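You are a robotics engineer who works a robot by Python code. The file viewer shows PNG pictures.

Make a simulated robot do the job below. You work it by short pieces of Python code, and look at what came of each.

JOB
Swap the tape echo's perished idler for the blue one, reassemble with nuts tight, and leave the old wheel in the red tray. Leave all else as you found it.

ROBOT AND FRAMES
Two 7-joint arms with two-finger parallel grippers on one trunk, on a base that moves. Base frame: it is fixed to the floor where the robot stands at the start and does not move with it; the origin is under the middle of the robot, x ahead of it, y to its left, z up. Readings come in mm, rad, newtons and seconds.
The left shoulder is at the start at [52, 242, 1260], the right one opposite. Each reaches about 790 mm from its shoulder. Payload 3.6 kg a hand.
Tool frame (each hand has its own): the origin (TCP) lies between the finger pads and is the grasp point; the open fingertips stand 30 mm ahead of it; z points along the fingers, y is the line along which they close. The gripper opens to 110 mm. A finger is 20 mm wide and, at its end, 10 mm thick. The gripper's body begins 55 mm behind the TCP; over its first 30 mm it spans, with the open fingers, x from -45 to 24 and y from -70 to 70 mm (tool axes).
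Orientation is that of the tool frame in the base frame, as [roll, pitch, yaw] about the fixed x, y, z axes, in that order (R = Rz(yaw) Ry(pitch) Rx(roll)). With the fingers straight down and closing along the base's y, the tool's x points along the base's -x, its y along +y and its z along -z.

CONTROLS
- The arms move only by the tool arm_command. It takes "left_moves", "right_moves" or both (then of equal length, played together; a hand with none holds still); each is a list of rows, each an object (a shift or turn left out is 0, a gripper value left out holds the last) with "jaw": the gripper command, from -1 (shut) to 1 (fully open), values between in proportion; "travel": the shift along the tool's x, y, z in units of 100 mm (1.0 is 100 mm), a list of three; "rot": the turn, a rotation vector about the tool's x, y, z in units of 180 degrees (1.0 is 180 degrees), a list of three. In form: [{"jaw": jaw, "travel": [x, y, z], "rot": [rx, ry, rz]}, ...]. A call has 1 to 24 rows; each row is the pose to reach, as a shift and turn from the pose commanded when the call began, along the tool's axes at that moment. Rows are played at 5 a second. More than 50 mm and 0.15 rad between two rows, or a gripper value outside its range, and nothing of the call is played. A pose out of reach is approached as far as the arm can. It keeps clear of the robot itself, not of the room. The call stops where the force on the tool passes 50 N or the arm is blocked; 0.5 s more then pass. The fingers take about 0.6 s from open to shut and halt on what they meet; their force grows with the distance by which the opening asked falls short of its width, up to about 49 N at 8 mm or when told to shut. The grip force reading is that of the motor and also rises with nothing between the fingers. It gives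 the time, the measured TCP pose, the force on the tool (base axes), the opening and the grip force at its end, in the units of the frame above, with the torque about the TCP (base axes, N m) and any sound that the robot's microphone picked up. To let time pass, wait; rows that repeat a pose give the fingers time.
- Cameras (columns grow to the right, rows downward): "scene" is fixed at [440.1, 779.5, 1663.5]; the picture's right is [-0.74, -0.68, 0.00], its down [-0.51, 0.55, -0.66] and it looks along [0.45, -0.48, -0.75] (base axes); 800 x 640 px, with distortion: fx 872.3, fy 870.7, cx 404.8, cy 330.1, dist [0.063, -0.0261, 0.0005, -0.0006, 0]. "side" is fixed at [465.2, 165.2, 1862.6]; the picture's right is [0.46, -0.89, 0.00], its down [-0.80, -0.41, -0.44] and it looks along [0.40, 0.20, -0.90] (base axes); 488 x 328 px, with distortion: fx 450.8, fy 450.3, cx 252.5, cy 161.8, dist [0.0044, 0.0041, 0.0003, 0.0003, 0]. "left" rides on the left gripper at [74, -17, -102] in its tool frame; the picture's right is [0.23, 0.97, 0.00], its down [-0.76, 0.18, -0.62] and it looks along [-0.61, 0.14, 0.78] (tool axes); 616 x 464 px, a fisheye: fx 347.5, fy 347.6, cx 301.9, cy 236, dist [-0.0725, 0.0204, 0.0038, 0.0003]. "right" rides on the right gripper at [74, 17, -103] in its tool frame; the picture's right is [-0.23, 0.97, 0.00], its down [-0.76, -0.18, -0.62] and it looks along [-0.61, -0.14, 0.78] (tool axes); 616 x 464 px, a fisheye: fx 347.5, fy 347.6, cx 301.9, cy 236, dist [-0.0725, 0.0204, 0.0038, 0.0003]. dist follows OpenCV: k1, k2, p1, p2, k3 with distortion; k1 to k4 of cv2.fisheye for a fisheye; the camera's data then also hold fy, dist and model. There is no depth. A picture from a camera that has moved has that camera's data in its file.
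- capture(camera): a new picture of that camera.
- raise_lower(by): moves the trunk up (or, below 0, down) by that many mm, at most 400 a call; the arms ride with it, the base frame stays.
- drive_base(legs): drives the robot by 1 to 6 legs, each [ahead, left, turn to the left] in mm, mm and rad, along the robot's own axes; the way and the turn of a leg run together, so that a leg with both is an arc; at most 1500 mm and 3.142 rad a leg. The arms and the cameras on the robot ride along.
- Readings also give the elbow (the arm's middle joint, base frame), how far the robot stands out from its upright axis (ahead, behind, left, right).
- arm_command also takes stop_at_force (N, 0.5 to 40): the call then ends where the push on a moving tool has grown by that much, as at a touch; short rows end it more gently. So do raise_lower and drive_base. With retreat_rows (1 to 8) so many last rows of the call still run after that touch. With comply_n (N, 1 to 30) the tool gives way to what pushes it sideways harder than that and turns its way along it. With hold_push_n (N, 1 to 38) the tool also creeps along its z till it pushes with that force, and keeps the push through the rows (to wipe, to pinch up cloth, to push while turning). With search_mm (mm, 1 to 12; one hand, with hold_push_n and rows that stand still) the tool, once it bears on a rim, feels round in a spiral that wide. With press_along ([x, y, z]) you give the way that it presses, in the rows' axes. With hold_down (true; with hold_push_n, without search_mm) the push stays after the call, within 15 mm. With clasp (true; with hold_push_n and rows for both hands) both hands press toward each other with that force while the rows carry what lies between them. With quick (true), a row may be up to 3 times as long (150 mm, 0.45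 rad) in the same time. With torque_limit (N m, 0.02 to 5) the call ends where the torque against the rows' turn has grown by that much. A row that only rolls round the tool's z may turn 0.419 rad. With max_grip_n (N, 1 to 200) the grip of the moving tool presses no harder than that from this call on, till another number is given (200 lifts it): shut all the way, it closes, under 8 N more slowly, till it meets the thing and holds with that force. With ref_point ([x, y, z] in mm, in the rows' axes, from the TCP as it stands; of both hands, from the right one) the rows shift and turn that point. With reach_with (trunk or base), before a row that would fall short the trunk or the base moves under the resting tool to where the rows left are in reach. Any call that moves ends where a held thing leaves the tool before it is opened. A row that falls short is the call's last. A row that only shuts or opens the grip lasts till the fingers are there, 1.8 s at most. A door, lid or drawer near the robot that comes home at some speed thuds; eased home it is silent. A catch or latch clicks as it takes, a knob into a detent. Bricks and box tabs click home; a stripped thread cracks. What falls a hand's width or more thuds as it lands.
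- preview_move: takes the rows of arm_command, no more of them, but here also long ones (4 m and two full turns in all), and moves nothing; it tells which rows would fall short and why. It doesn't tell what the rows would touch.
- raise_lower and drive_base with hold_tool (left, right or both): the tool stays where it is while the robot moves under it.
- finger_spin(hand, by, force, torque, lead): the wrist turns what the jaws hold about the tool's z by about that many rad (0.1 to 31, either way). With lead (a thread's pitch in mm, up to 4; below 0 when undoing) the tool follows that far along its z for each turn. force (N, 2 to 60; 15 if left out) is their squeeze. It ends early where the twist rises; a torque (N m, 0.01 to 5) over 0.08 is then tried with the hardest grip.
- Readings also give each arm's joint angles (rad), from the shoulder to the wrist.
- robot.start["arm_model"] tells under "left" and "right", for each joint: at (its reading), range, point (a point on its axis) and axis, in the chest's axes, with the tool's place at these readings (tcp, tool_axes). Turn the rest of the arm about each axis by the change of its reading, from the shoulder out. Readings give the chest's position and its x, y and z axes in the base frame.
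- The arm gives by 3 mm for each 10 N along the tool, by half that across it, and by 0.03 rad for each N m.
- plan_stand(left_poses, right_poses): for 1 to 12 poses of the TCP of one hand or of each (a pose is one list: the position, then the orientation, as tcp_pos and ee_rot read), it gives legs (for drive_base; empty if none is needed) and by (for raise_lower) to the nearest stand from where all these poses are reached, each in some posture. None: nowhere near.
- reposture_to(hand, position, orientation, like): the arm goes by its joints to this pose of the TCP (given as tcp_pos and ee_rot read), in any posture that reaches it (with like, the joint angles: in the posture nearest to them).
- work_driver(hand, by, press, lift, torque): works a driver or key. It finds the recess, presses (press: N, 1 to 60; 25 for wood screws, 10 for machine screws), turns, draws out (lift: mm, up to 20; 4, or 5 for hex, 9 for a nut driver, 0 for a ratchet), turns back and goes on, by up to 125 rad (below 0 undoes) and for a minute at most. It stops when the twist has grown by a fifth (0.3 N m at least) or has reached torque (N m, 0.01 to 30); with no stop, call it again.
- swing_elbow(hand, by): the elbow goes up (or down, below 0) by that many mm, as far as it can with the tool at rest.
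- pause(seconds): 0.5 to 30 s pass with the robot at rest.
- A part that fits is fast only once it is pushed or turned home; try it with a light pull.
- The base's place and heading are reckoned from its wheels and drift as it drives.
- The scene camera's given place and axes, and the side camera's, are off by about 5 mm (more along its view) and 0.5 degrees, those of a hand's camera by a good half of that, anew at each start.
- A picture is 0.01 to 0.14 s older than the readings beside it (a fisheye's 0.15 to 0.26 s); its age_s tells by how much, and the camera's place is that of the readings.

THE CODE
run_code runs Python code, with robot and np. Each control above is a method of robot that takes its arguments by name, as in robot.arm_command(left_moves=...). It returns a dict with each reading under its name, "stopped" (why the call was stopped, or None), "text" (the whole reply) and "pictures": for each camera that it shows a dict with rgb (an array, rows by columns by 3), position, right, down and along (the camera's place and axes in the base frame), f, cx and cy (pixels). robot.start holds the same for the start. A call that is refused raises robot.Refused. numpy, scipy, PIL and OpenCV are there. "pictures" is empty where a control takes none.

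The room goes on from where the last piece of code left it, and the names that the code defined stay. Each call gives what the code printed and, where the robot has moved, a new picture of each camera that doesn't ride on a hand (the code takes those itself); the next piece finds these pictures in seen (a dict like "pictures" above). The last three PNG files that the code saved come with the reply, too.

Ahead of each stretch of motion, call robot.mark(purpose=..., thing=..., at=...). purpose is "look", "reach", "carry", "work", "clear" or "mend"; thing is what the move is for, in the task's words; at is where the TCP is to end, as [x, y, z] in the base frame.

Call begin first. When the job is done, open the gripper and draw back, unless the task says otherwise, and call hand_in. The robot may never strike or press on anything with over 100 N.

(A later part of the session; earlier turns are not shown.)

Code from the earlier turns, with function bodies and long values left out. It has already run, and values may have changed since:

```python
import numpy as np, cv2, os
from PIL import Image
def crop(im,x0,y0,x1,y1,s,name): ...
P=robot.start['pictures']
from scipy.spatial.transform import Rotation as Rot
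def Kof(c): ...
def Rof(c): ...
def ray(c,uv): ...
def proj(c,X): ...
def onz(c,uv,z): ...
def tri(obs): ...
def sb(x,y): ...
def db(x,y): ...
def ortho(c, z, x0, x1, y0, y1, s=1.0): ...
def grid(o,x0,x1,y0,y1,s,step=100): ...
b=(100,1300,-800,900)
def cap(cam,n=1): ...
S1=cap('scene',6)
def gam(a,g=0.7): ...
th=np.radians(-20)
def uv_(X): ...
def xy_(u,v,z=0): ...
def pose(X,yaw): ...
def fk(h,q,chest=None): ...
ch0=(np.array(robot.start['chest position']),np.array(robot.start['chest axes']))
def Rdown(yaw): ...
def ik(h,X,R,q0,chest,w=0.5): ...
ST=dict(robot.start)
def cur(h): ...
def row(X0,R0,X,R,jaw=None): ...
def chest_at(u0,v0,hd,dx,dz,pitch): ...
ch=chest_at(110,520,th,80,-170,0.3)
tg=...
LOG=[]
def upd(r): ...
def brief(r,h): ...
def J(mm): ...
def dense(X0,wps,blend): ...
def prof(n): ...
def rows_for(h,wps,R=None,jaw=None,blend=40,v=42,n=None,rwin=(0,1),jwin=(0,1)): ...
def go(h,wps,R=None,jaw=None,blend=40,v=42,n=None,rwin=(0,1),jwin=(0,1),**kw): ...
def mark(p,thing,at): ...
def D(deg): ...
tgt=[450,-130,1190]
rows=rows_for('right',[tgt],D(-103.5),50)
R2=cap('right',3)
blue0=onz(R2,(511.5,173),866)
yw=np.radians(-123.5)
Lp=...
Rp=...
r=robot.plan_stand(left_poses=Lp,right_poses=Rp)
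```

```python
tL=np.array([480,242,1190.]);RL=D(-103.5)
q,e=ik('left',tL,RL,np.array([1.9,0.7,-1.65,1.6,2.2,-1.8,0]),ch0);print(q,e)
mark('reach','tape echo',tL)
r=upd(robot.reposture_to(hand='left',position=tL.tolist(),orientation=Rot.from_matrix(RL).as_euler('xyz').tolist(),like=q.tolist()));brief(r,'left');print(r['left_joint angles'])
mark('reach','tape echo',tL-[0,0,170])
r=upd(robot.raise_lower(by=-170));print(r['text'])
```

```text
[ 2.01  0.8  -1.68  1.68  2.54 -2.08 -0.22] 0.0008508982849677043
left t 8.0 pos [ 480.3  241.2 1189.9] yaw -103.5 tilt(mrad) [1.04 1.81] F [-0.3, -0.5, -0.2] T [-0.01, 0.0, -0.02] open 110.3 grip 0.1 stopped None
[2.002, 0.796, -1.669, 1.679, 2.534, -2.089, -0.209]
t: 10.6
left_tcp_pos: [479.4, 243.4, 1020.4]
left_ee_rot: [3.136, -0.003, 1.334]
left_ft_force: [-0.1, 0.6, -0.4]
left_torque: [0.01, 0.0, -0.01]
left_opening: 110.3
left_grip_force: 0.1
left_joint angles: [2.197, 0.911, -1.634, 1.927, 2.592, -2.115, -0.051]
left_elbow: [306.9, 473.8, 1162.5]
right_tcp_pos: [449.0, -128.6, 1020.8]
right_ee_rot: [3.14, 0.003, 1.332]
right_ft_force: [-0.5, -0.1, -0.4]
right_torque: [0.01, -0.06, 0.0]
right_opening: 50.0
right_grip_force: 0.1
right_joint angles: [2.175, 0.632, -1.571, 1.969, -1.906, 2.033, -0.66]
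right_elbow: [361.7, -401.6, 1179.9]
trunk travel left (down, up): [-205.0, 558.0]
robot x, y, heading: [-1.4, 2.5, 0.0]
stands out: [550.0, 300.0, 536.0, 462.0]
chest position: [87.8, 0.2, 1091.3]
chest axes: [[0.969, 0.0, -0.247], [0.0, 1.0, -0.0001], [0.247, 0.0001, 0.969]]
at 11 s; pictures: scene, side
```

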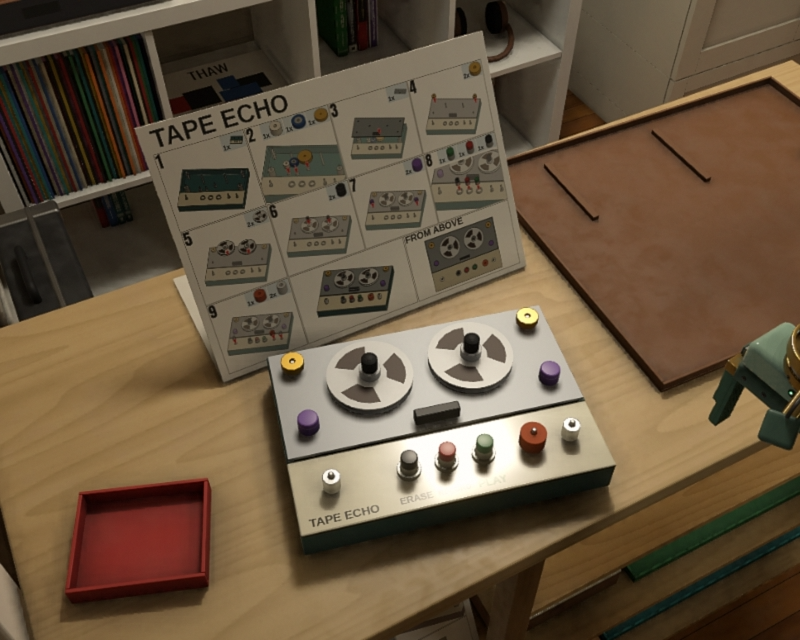

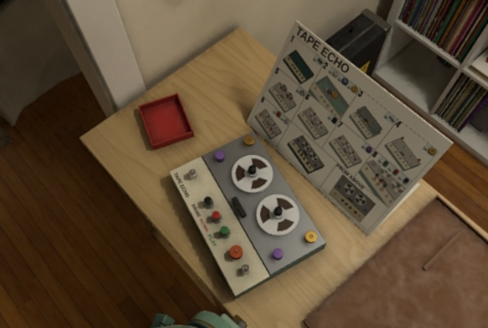

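```python
tg={'left':[('capL',xy_(685,642,955)),('nutL',xy_(738,712,935)),('purL',xy_(658,727,935)),('idler',xy_(630,640,890)),('tray',xy_(636,919,890)),('reelP',xy_(770,860,890)),('front',xy_(500,880,885)),('mat',xy_(680,290,885))],
'right':[('capR',xy_(659,530,955)),('nutR',xy_(676,444,935)),('purR',xy_(597,466,935)),('handle',xy_(605,597,935)),('handleUp',xy_(605,597,1010)),('idler',xy_(630,640,890)),('mat1',xy_(600,270,885)),('mat2',xy_(700,250,885)),('ribs',xy_(830,135,900)),('blue',xy_(783,-140,885))]}
for u0,v0 in [(185,380),(185,400)]:
    ch=chest_at(u0,v0,th,56+1.4,-169,0.25);print(u0,v0)
    for h in tg:
        for n,X in tg[h]:
            q,e=ik(h,X,D(-123.5),np.array(ST[h+'_joint angles']),ch);print('  ',h,n,q,round(e,1),uv_(fk(h,q,ch)[2][3]))
```

```text
185 380
   left capL [ 2.01  0.95 -1.62  1.9   2.37 -2.   -0.2 ] 0.0 [ 494.38  858.9  1123.42]
   left nutL [ 1.93  0.97 -1.6   1.62  2.29 -1.99 -0.5 ] 0.0 [ 491.65  863.12 1107.22]
   left purL [ 1.99  1.21 -1.65  1.97  2.31 -1.99 -0.4 ] 0.0 [ 428.87  903.17 1107.46]
   left idler [ 1.89  1.07 -1.67  2.15  2.15 -1.84 -0.14] 0.0 [ 469.4   880.46 1095.26]
   left tray [ 1.98  1.49 -1.76  1.63  2.17 -1.86 -1.07] 0.0 [ 346.83  930.17 1089.65]
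   left reelP [ 1.83  1.02 -1.61  1.17  2.18 -1.87 -1.06] 0.0 [ 480.81  872.48 1087.15]
   left front [ 2.22  1.95 -1.9   2.17  2.19 -2.09 -0.85] 0.0 [ 215.26  921.83 1043.24]
   left mat [ 1.88 -0.08 -1.69  1.32  2.21 -1.76  0.13] 0.0 [ 601.42  567.3  1102.98]
   right capR [ 2.01 -0.28 -1.61  1.12 -1.98  1.9  -0.55] 0.0 [ 580.35  251.5  1140.34]
   right nutR [ 1.96  0.01 -1.62  1.43 -2.02  1.87 -0.52] 0.0 [ 602.6   164.07 1129.31]
   right purR [ 1.95 -0.03 -1.57  1.66 -2.05  1.89 -0.25] 0.0 [ 601.74  176.62 1125.91]
   right handle [ 1.94 -0.38 -1.57  1.18 -2.03  1.82 -0.34] 20.5 [ 569.91  281.28 1120.32]
   right handleUp [ 2.17 -0.38 -1.57  1.12 -1.81  1.84 -0.41] 22.3 [ 555.09  281.27 1181.96]
   right idler [ 1.79 -0.38 -1.57  1.13 -2.12  1.66 -0.32] 53.8 [ 571.86  281.29 1078.26]
   right mat1 [ 1.86  0.61 -1.66  2.16 -2.14  1.81 -0.35] 0.0 [ 565.69  -16.63 1095.77]
   right mat2 [ 1.89  0.57 -1.7   1.79 -2.08  1.77 -0.68] 0.0 [ 570.44   -7.26 1103.22]
   right ribs [ 1.93  0.54 -1.76  1.14 -1.99  1.79 -1.31] 0.0 [ 574.18    1.27 1110.93]
   right blue [ 1.92  0.95 -1.83  0.92 -1.97  1.77 -1.93] 0.0 [ 497.55  -99.27 1100.06]
185 400
   left capL [ 2.01  0.9  -1.62  1.9   2.37 -1.99 -0.15] 0.0 [ 505.63  868.5  1125.7 ]
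   left nutL [ 1.93  0.94 -1.6   1.64  2.29 -1.98 -0.45] 0.0 [ 499.94  875.98 1108.26]
   left purL [ 1.99  1.17 -1.64  1.99  2.31 -1.98 -0.34] 0.0 [ 440.3   917.25 1109.02]
   left idler [ 1.88  1.01 -1.67  2.15  2.15 -1.83 -0.08] 0.0 [ 484.24  889.72 1095.57]
   left tray [ 1.98  1.49 -1.76  1.7   2.17 -1.86 -1.01] 0.0 [ 348.28  949.92 1089.87]
   left reelP [ 1.83  1.02 -1.61  1.23  2.18 -1.87 -1.  ] 0.0 [ 482.25  891.4  1087.28]
   left front [ 2.2   1.93 -1.9   2.24  2.19 -2.07 -0.79] 0.0 [ 218.87  943.2  1046.59]
   left mat [ 1.89 -0.15 -1.7   1.24  2.22 -1.76  0.12] 0.0 [ 596.89  565.97 1103.07]
   right capR [ 2.01 -0.2  -1.61  1.22 -1.98  1.9  -0.52] 0.0 [ 587.97  249.45 1141.12]
   right nutR [ 1.96  0.07 -1.62  1.5  -2.02  1.87 -0.51] 0.0 [ 603.62  163.81 1129.47]
   right purR [ 1.95  0.03 -1.57  1.73 -2.05  1.89 -0.25] 0.0 [ 603.64  176.65 1125.49]
   right handle [ 1.94 -0.38 -1.57  1.17 -2.05  1.89 -0.39] 6.1 [ 569.87  301.28 1120.6 ]
   right handleUp [ 2.17 -0.38 -1.57  1.11 -1.84  1.91 -0.45] 8.0 [ 555.09  301.27 1181.94]
   right idler [ 1.8  -0.38 -1.57  1.12 -2.14  1.72 -0.36] 39.4 [ 571.89  301.29 1079.52]
   right mat1 [ 1.87  0.68 -1.67  2.19 -2.14  1.8  -0.39] 0.0 [ 554.39  -14.94 1097.18]
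   right mat2 [ 1.9   0.63 -1.71  1.81 -2.08  1.77 -0.71] 0.0 [ 561.78   -2.62 1103.99]
   right ribs [ 1.93  0.58 -1.77  1.14 -1.99  1.79 -1.35] 0.0 [ 569.15   11.39 1111.02]
   right blue [ 1.91  0.93 -1.83  0.82 -1.96  1.78 -2.01] 0.0 [ 501.73  -75.72 1097.94]
at 11 s; pictures: none, as the robot has not moved
```

```python
for u0,v0,hd in [(175,410,-8),(175,425,-5)]:
    ch=chest_at(u0,v0,np.radians(hd),56+1.4,-169,0.25);print(u0,v0,hd)
    for h in tg:
        for n,X in tg[h]:
            q,e=ik(h,X,D(-123.5),np.array(ST[h+'_joint angles']),ch);print('  ',h,n,q,round(e,1),uv_(fk(h,q,ch)[2][3]))
```

```text
175 410 -8
   left capL [ 1.96  0.5  -1.58  1.61  2.35 -1.99 -0.25] 0.0 [ 483.69  849.27 1126.03]
   left nutL [ 1.89  0.51 -1.56  1.32  2.28 -1.99 -0.55] 0.0 [ 484.62  851.06 1107.56]
   left purL [ 1.91  0.75 -1.57  1.73  2.3  -1.98 -0.38] 0.0 [ 432.2   907.58 1109.14]
   left idler [ 1.84  0.61 -1.61  1.88  2.17 -1.86 -0.15] 0.0 [ 464.43  877.35 1090.02]
   left tray [ 1.82  1.07 -1.59  1.51  2.17 -1.88 -0.97] 0.0 [ 349.26  958.74 1086.31]
   left reelP [ 1.82  0.53 -1.6   0.83  2.19 -1.88 -1.11] 0.0 [ 480.51  857.83 1085.76]
   left front [ 1.96  1.46 -1.76  2.13  2.14 -1.84 -0.76] 0.0 [ 229.44  982.01 1090.14]
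   left mat [ 1.79 -0.38 -1.57  1.04  2.07 -1.76 -0.05] 30.1 [ 532.87  586.51 1076.84]
   right capR [ 1.99  0.15 -1.6   1.54 -2.02  1.92 -0.36] 0.0 [ 636.79  241.5  1138.76]
   right nutR [ 1.96  0.43 -1.62  1.77 -2.05  1.89 -0.39] 0.0 [ 639.61  156.88 1126.22]
   right purR [ 1.93  0.35 -1.56  1.97 -2.08  1.92 -0.13] 0.0 [ 642.39  180.2  1120.1 ]
   right handle [ 1.94 -0.07 -1.59  1.45 -2.05  1.9  -0.22] 0.0 [ 621.34  308.04 1124.33]
   right handleUp [ 2.11 -0.08 -1.54  1.39 -1.95  2.   -0.31] 0.0 [ 610.    308.76 1174.3 ]
   right idler [ 1.86 -0.22 -1.65  1.15 -2.07  1.82 -0.33] 0.0 [ 602.51  352.35 1096.36]
   right mat1 [ 1.9   1.04 -1.71  2.38 -2.15  1.81 -0.36] 0.0 [ 561.92  -16.03 1097.38]
   right mat2 [ 1.93  1.   -1.75  2.   -2.1   1.77 -0.68] 0.0 [ 569.66   -6.91 1102.73]
   right ribs [ 1.98  0.97 -1.81  1.37 -2.02  1.79 -1.31] 0.0 [ 574.78    0.16 1111.17]
   right blue [ 1.98  1.28 -1.86  0.93 -2.01  1.79 -2.06] 0.0 [ 504.14  -65.39 1096.03]
175 425 -5
   left capL [ 1.95  0.38 -1.57  1.53  2.35 -1.98 -0.26] 0.0 [ 482.36  848.04 1126.9 ]
   left nutL [ 1.89  0.38 -1.57  1.24  2.28 -1.99 -0.56] 0.0 [ 483.67  849.43 1108.51]
   left purL [ 1.91  0.63 -1.57  1.68  2.29 -1.98 -0.37] 0.0 [ 434.62  910.59 1109.57]
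   left idler [ 1.83  0.49 -1.61  1.82  2.17 -1.86 -0.15] 0.0 [ 465.04  877.79 1089.56]
   left tray [ 1.81  0.96 -1.57  1.5   2.17 -1.89 -0.92] 0.0 [ 350.93  969.56 1083.91]
   left reelP [ 1.82  0.4  -1.61  0.75  2.2  -1.87 -1.12] 0.0 [ 480.55  855.86 1086.44]
   left front [ 1.91  1.34 -1.71  2.13  2.14 -1.83 -0.7 ] 0.0 [ 236.52  998.96 1091.35]
   left mat [ 1.78 -0.38 -1.57  1.11  2.   -1.65 -0.08] 55.1 [ 523.05  619.98 1074.4 ]
   right capR [ 1.99  0.28 -1.59  1.66 -2.03  1.93 -0.32] 0.0 [ 650.66  240.79 1137.41]
   right nutR [ 1.96  0.56 -1.62  1.87 -2.05  1.89 -0.37] 0.0 [ 646.71  156.06 1125.1 ]
   right purR [ 1.93  0.47 -1.56  2.07 -2.08  1.93 -0.1 ] 0.0 [ 651.68  181.86 1118.59]
   right handle [ 1.94  0.06 -1.58  1.59 -2.07  1.91 -0.16] 0.0 [ 640.08  309.72 1122.51]
   right handleUp [ 2.1   0.05 -1.53  1.53 -1.96  2.01 -0.25] 0.0 [ 629.43  309.87 1173.03]
   right idler [ 1.86 -0.08 -1.64  1.32 -2.1   1.83 -0.25] 0.0 [ 626.42  351.01 1095.43]
   right mat1 [ 1.93  1.19 -1.74  2.44 -2.16  1.81 -0.4 ] 0.0 [ 550.82  -14.38 1096.78]
   right mat2 [ 1.95  1.14 -1.77  2.06 -2.11  1.78 -0.72] 0.0 [ 562.39   -3.26 1101.19]
   right ribs [ 2.    1.1  -1.82  1.41 -2.04  1.8  -1.34] 0.0 [ 571.31    6.66 1109.31]
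   right blue [ 1.98  1.36 -1.86  0.87 -2.03  1.81 -2.13] 0.0 [ 510.14  -45.25 1093.48]
at 11 s; pictures: none, as the robot has not moved
```

```python
goal=xy_(175,410)[:2];phi=np.radians(-8)
d=goal-np.array(ST['robot x, y, heading'][:2])
c_,s_=np.cos(-phi/2),np.sin(-phi/2)
leg=np.array([c_*d[0]-s_*d[1],s_*d[0]+c_*d[1]])*(phi/2)/np.sin(phi/2)
print(leg)
mark('reach','tape echo',[814,499,1020])
r=upd(robot.drive_base(legs=[[float(leg[0]),float(leg[1]),float(phi)]]));print(r['text'])
VIEW=[]
def look(h,n=3,tag=''):
    c=cap(h,n);c['hand']=h;c['tcp']=cur(h);c['open']=ST[h+'_opening'];c['tag']=tag;VIEW.append(c);return c
L3=look('left',4,'arrive');R3=look('right',4,'arrive')
crop(gam(L3['rgb'],.8),0,0,616,464,2,'a.png');crop(gam(R3['rgb'],.8),0,0,616,464,2,'b.png')
```

```text
[283.03 343.76]
t: 15.2
left_tcp_pos: [812.1, 495.4, 1018.9]
left_ee_rot: [3.142, -0.004, 1.203]
left_ft_force: [-0.4, -0.1, -0.1]
left_torque: [0.01, 0.01, 0.01]
left_opening: 110.3
left_grip_force: 0.1
left_joint angles: [2.196, 0.909, -1.634, 1.925, 2.59, -2.115, -0.052]
left_elbow: [671.9, 745.8, 1160.6]
right_tcp_pos: [733.6, 131.0, 1020.7]
right_ee_rot: [-3.138, 0.002, 1.198]
right_ft_force: [-0.4, -0.3, -0.6]
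right_torque: [-0.02, 0.0, 0.03]
right_opening: 50.0
right_grip_force: 0.1
right_joint angles: [2.171, 0.632, -1.569, 1.967, -1.906, 2.033, -0.661]
right_elbow: [609.4, -126.2, 1177.1]
trunk travel left (down, up): [-203.0, 560.0]
robot x, y, heading: [306.3, 321.0, -0.136]
stands out: [551.0, 306.0, 536.0, 462.0]
chest position: [393.9, 307.9, 1089.6]
chest axes: [[0.9602, -0.1286, -0.2481], [0.1328, 0.9911, 0.0002], [0.2459, -0.0332, 0.9687]]
at 15 s; pictures: scene, side, a.png, b.png
```

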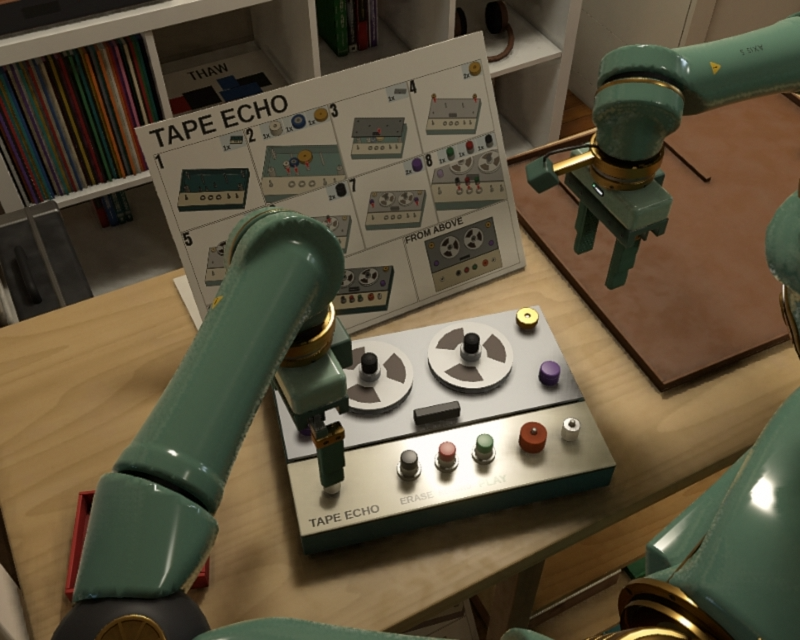

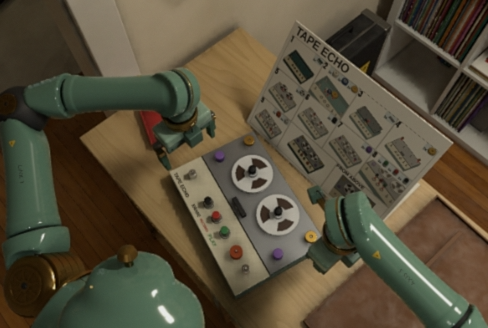

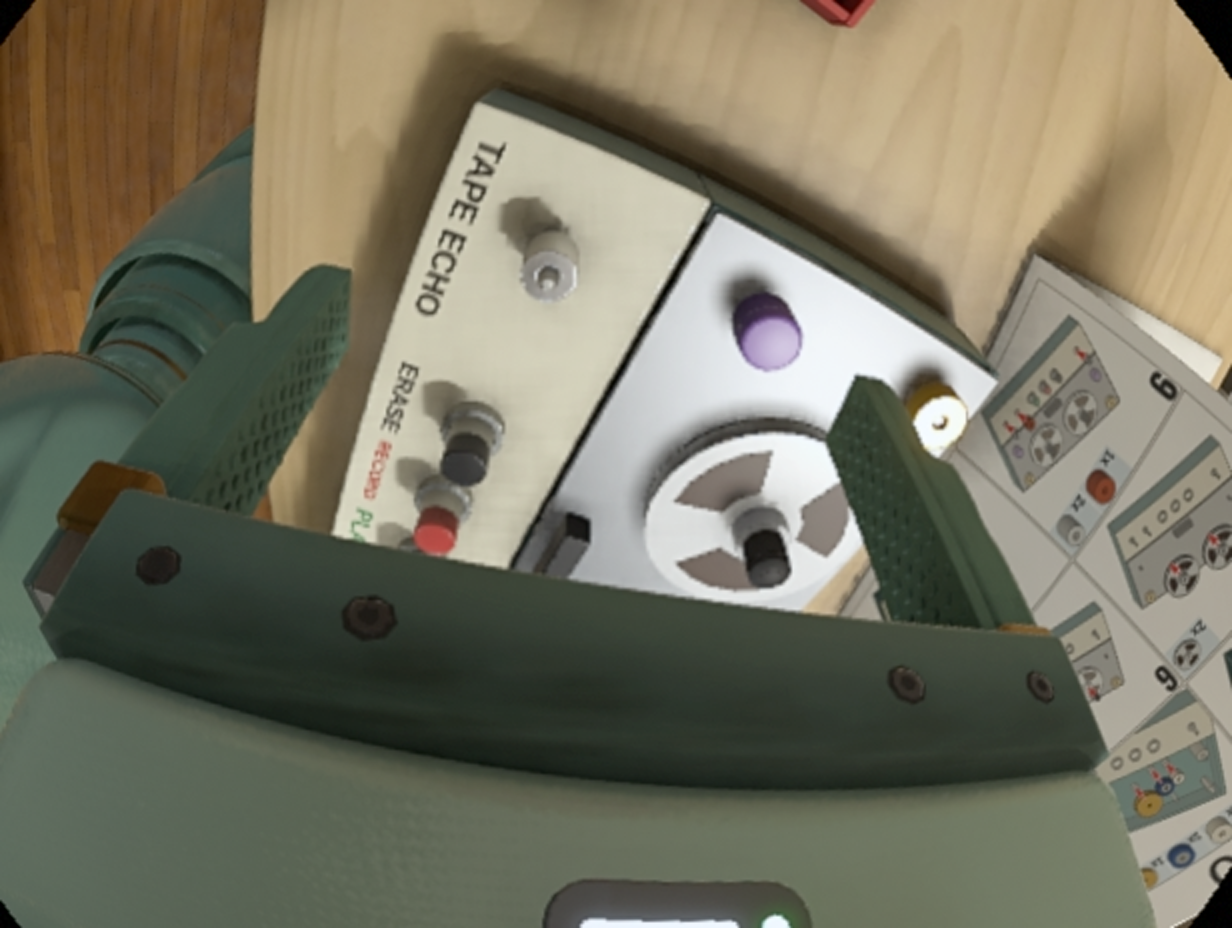

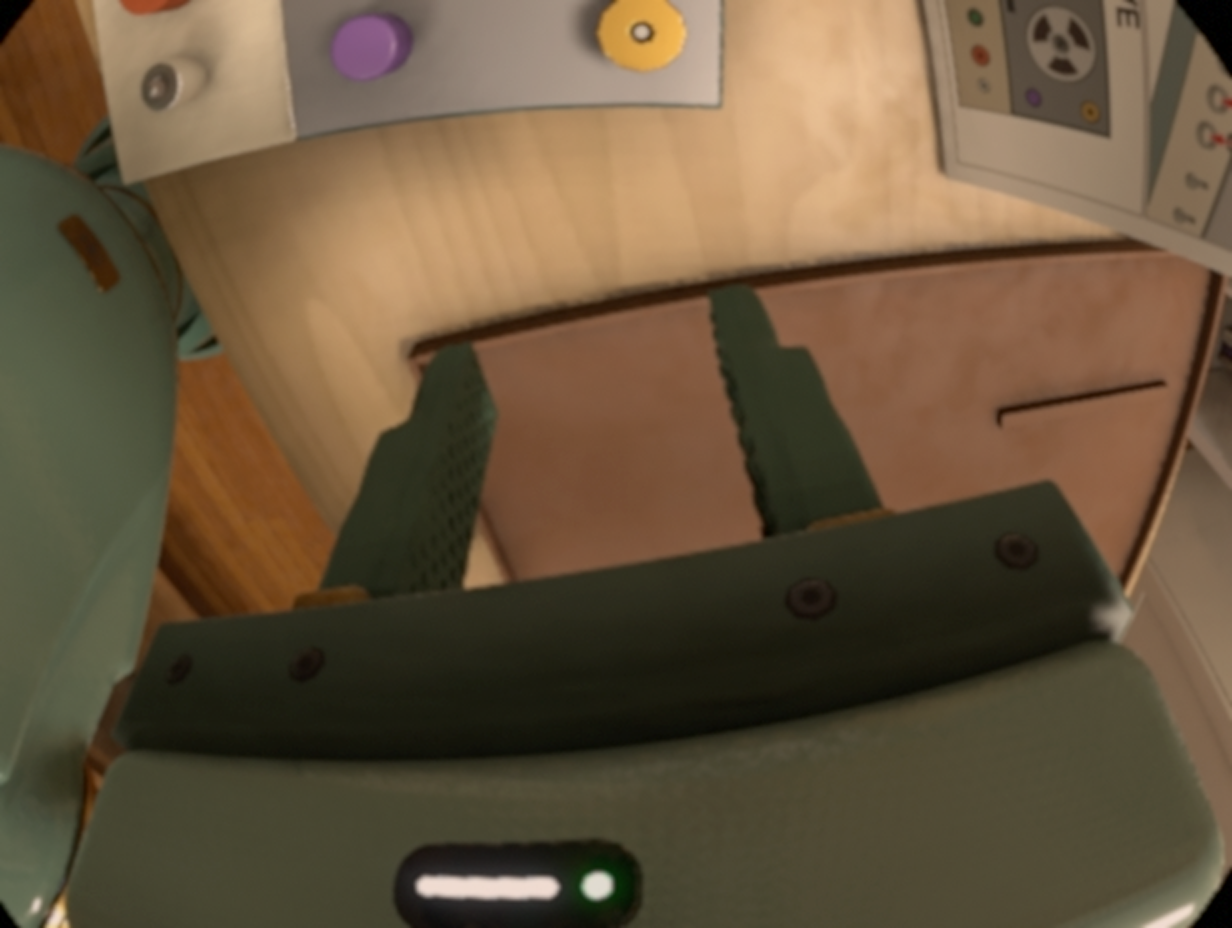

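```python
def mount_of(c):
    X,R=c['tcp'];return R.T@(np.array(c['position'])-X),Rof(c)@R
for c in (L3,R3):
    p,M=mount_of(c);print(p,'\n',np.round(M,4).tolist())
def tool2base(c,Pt): X,R=c['tcp'];return np.array(Pt)@R.T+X
def zoom(c,x0,y0,x1,y1,s,pts=None,g=0.7,gridstep=10,lines=None):
    o=cv2.resize(gam(c['rgb'],g)[y0:y1,x0:x1],None,fx=s,fy=s,interpolation=cv2.INTER_CUBIC)
    f=lambda p:(int(round(((p[0]-x0+.5)*s-.5)*16)),int(round(((p[1]-y0+.5)*s-.5)*16)))
    if gridstep:
        for x in range((x0//gridstep+1)*gridstep,x1,gridstep):
            u=int((x-x0+.5)*s);cv2.line(o,(u,0),(u,6),(0,255,255),1);cv2.putText(o,str(x),(u-12,18),0,0.35,(0,255,255),1)
        for y in range((y0//gridstep+1)*gridstep,y1,gridstep):
            v=int((y-y0+.5)*s);cv2.line(o,(0,v),(6,v),(0,255,255),1);cv2.putText(o,str(y),(8,v+4),0,0.35,(0,255,255),1)
    if pts is not None:
        for p in pts: cv2.circle(o,f(p),32,(255,0,0),-1,cv2.LINE_AA,4)
    if lines is not None:
        for l in lines:
            for a,b_ in zip(l[:-1],l[1:]): cv2.line(o,f(a),f(b_),(255,0,0),1,cv2.LINE_AA,4)
    return o
def fingerlines(c,op):
    L=[]
    for sg in(-1,1):
        y=sg*op/2
        poly=[(10,y,-30),(10,y,30),(-10,y,30),(-10,y,-30)]
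        L.append(np.vstack([np.linspace(poly[i],poly[i+1],10) for i in range(3)]))
        L.append(np.linspace((10,y,30),(10,y+sg*10,30),4))
    return [proj(c,tool2base(c,l)) for l in L]
def save(name,*ims):
    h=max(i.shape[0] for i in ims)
    Image.fromarray(np.hstack([np.pad(i,((0,h-i.shape[0]),(0,4),(0,0))) for i in ims])).save(name)
fl=fingerlines(L3,110.3)
save('a.png',zoom(L3,80,120,200,270,6,lines=fl),zoom(L3,400,175,520,325,6,lines=fl))
fl=fingerlines(R3,50)
save('b.png',zoom(R3,160,160,280,310,6,lines=fl),zoom(R3,330,130,450,280,6,lines=fl))
```

```text
[  73.5   -14.81 -105.3 ] 
 [[0.2262, 0.9741, -0.0029], [-0.7608, 0.1748, -0.6251], [-0.6083, 0.1436, 0.7806]]
[  74.87   17.52 -101.41] 
 [[-0.2247, 0.9744, -0.0008], [-0.7626, -0.1763, -0.6224], [-0.6067, -0.1392, 0.7827]]
at 15 s; pictures: a.png, b.png
```

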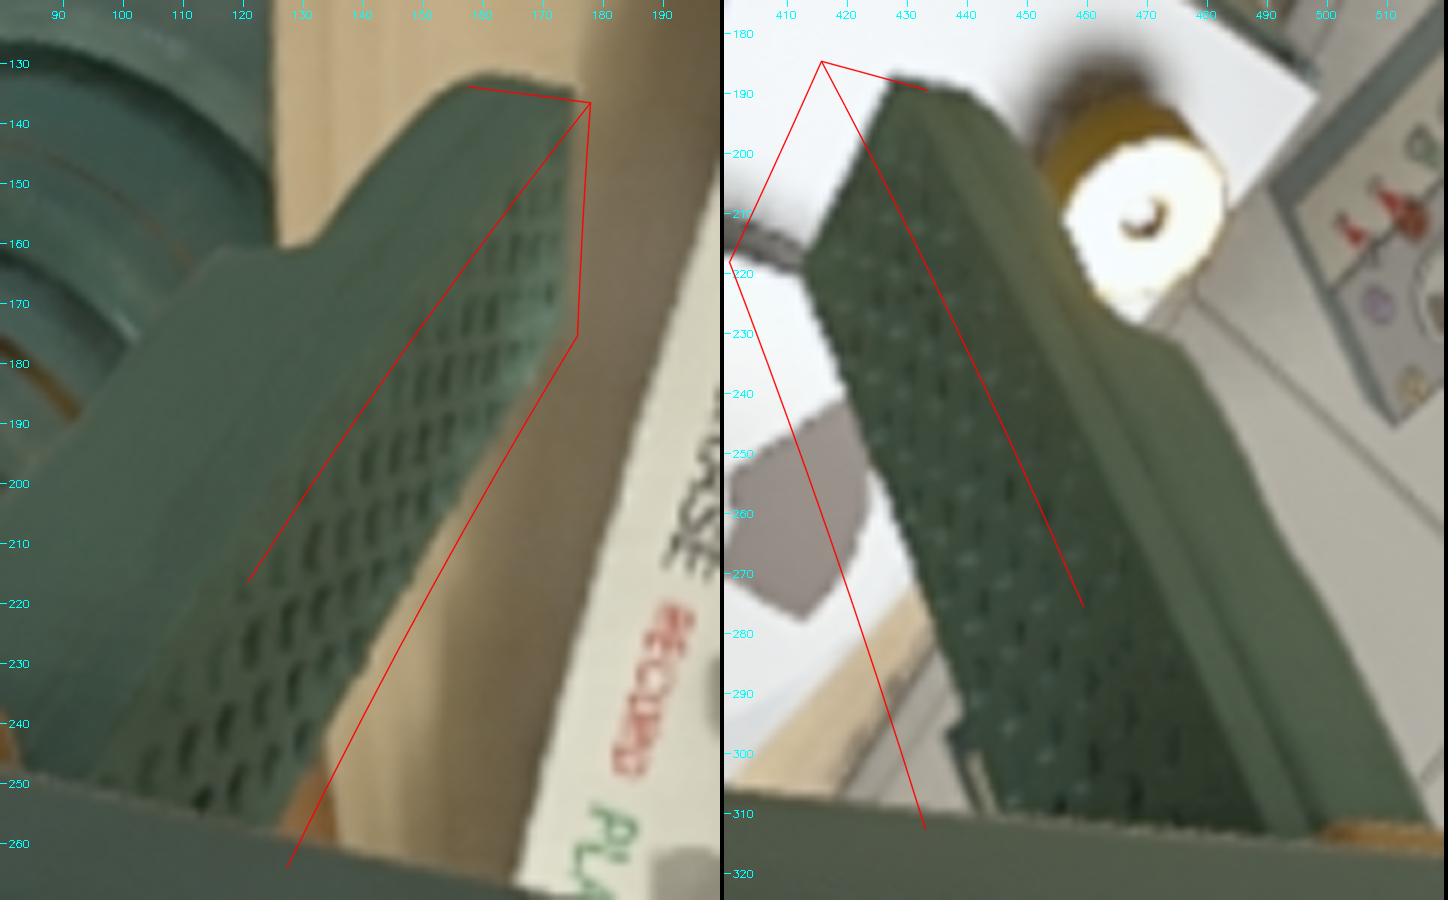

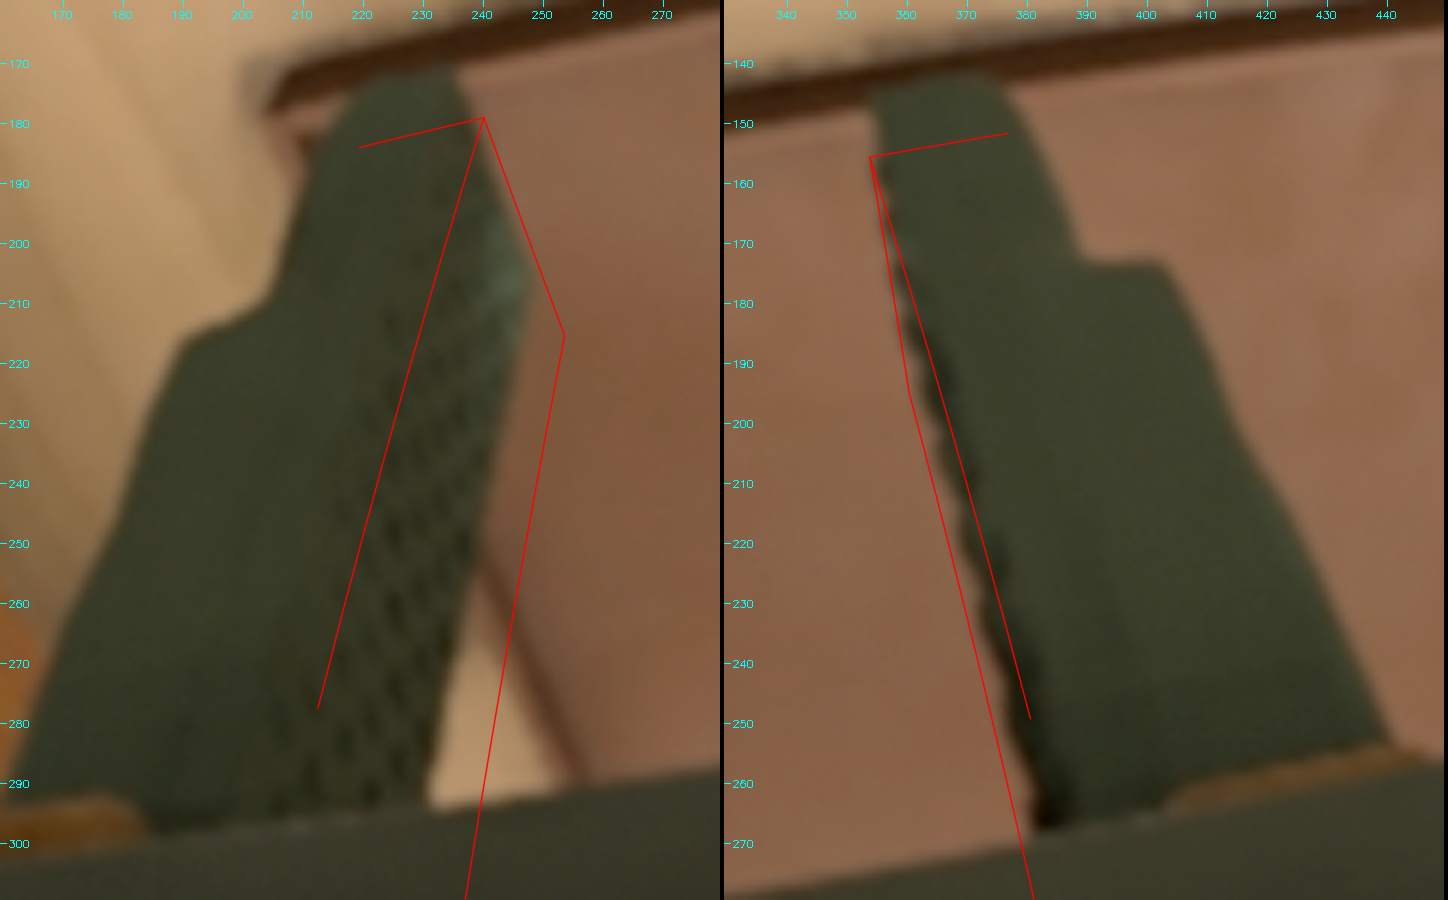

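```python
for i in range(2):
  for h in ['left','right']:
    r=robot.capture(camera=h);print(r['text'],[k for k in r.keys()]);c=r['pictures'][h];print({k:v for k,v in c.items() if k in('position','right','down','along','age_s')})
for h,c,l in [('left',P['left'],robot.start),('right',P['right'],robot.start),('right',R2,LOG[0]),('left',L3,LOG[-1]),('right',R3,LOG[-1])]:
    X=np.array(l[h+'_tcp_pos']);R=Rot.from_euler('xyz',l[h+'_ee_rot']).as_matrix()
    Xf,Rf,_=fk(h,l[h+'_joint angles'],(np.array(l['chest position']),np.array(l['chest axes'])))
    print(h,R.T@(c['position']-X),np.round(Rof(c)@R,4).tolist(),Xf-X)
```

```text
taken ['stopped', 'text', 'taken', 'pictures']
{'position': array([ 824.6,  568.9, 1124.5]), 'right': array([ 0.99, -0.14,  0.  ]), 'down': array([-0.11, -0.78,  0.62]), 'along': array([-0.08, -0.62, -0.78]), 'age_s': 0.214}
taken ['stopped', 'text', 'taken', 'pictures']
{'position': array([ 777.6,  194.4, 1121.9]), 'right': array([ 0.83, -0.56, -0.  ]), 'down': array([-0.44, -0.65,  0.62]), 'along': array([-0.35, -0.51, -0.78]), 'age_s': 0.174}
taken ['stopped', 'text', 'taken', 'pictures']
{'position': array([ 824.6,  568.9, 1124.5]), 'right': array([ 0.99, -0.14,  0.  ]), 'down': array([-0.11, -0.78,  0.62]), 'along': array([-0.08, -0.62, -0.78]), 'age_s': 0.214}
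taken ['stopped', 'text', 'taken', 'pictures']
{'position': array([ 777.6,  194.4, 1121.9]), 'right': array([ 0.83, -0.56, -0.  ]), 'down': array([-0.44, -0.65,  0.62]), 'along': array([-0.35, -0.51, -0.78]), 'age_s': 0.174}
left [  73.08  -18.31 -104.54] [[0.2278, 0.9737, -0.0023], [-0.7616, 0.1767, -0.6235], [-0.6067, 0.1438, 0.7818]] [ 0.19 -0.84  0.5 ]
right [  72.46   18.75 -103.76] [[-0.2284, 0.9736, -0.0009], [-0.7619, -0.1793, -0.6224], [-0.6061, -0.1415, 0.7827]] [-1.37  0.5  -0.61]
right [  74.47   18.23 -101.04] [[-0.2299, 0.9732, -0.0008], [-0.761, -0.1803, -0.6233], [-0.6067, -0.1427, 0.782]] [-0.41 -0.04  0.95]
left [  73.5   -14.81 -105.3 ] [[0.2262, 0.9741, -0.0029], [-0.7608, 0.1748, -0.6251], [-0.6083, 0.1436, 0.7806]] [ 0.59 -0.43  1.24]
right [  74.87   17.52 -101.41] [[-0.2247, 0.9744, -0.0008], [-0.7626, -0.1763, -0.6224], [-0.6067, -0.1392, 0.7827]] [ 0.46  0.25 -0.23]
at 15 s; pictures: none, as the robot has not moved
```

```python
save('a.png',zoom(L3,225,35,515,305,5,g=0.9))
save('b.png',zoom(R3,40,0,380,110,4,g=0.8))
save('c.png',zoom(S1,260,295,620,550,4,g=0.9))
```

```text
at 15 s; pictures: a.png, b.png, c.png
```

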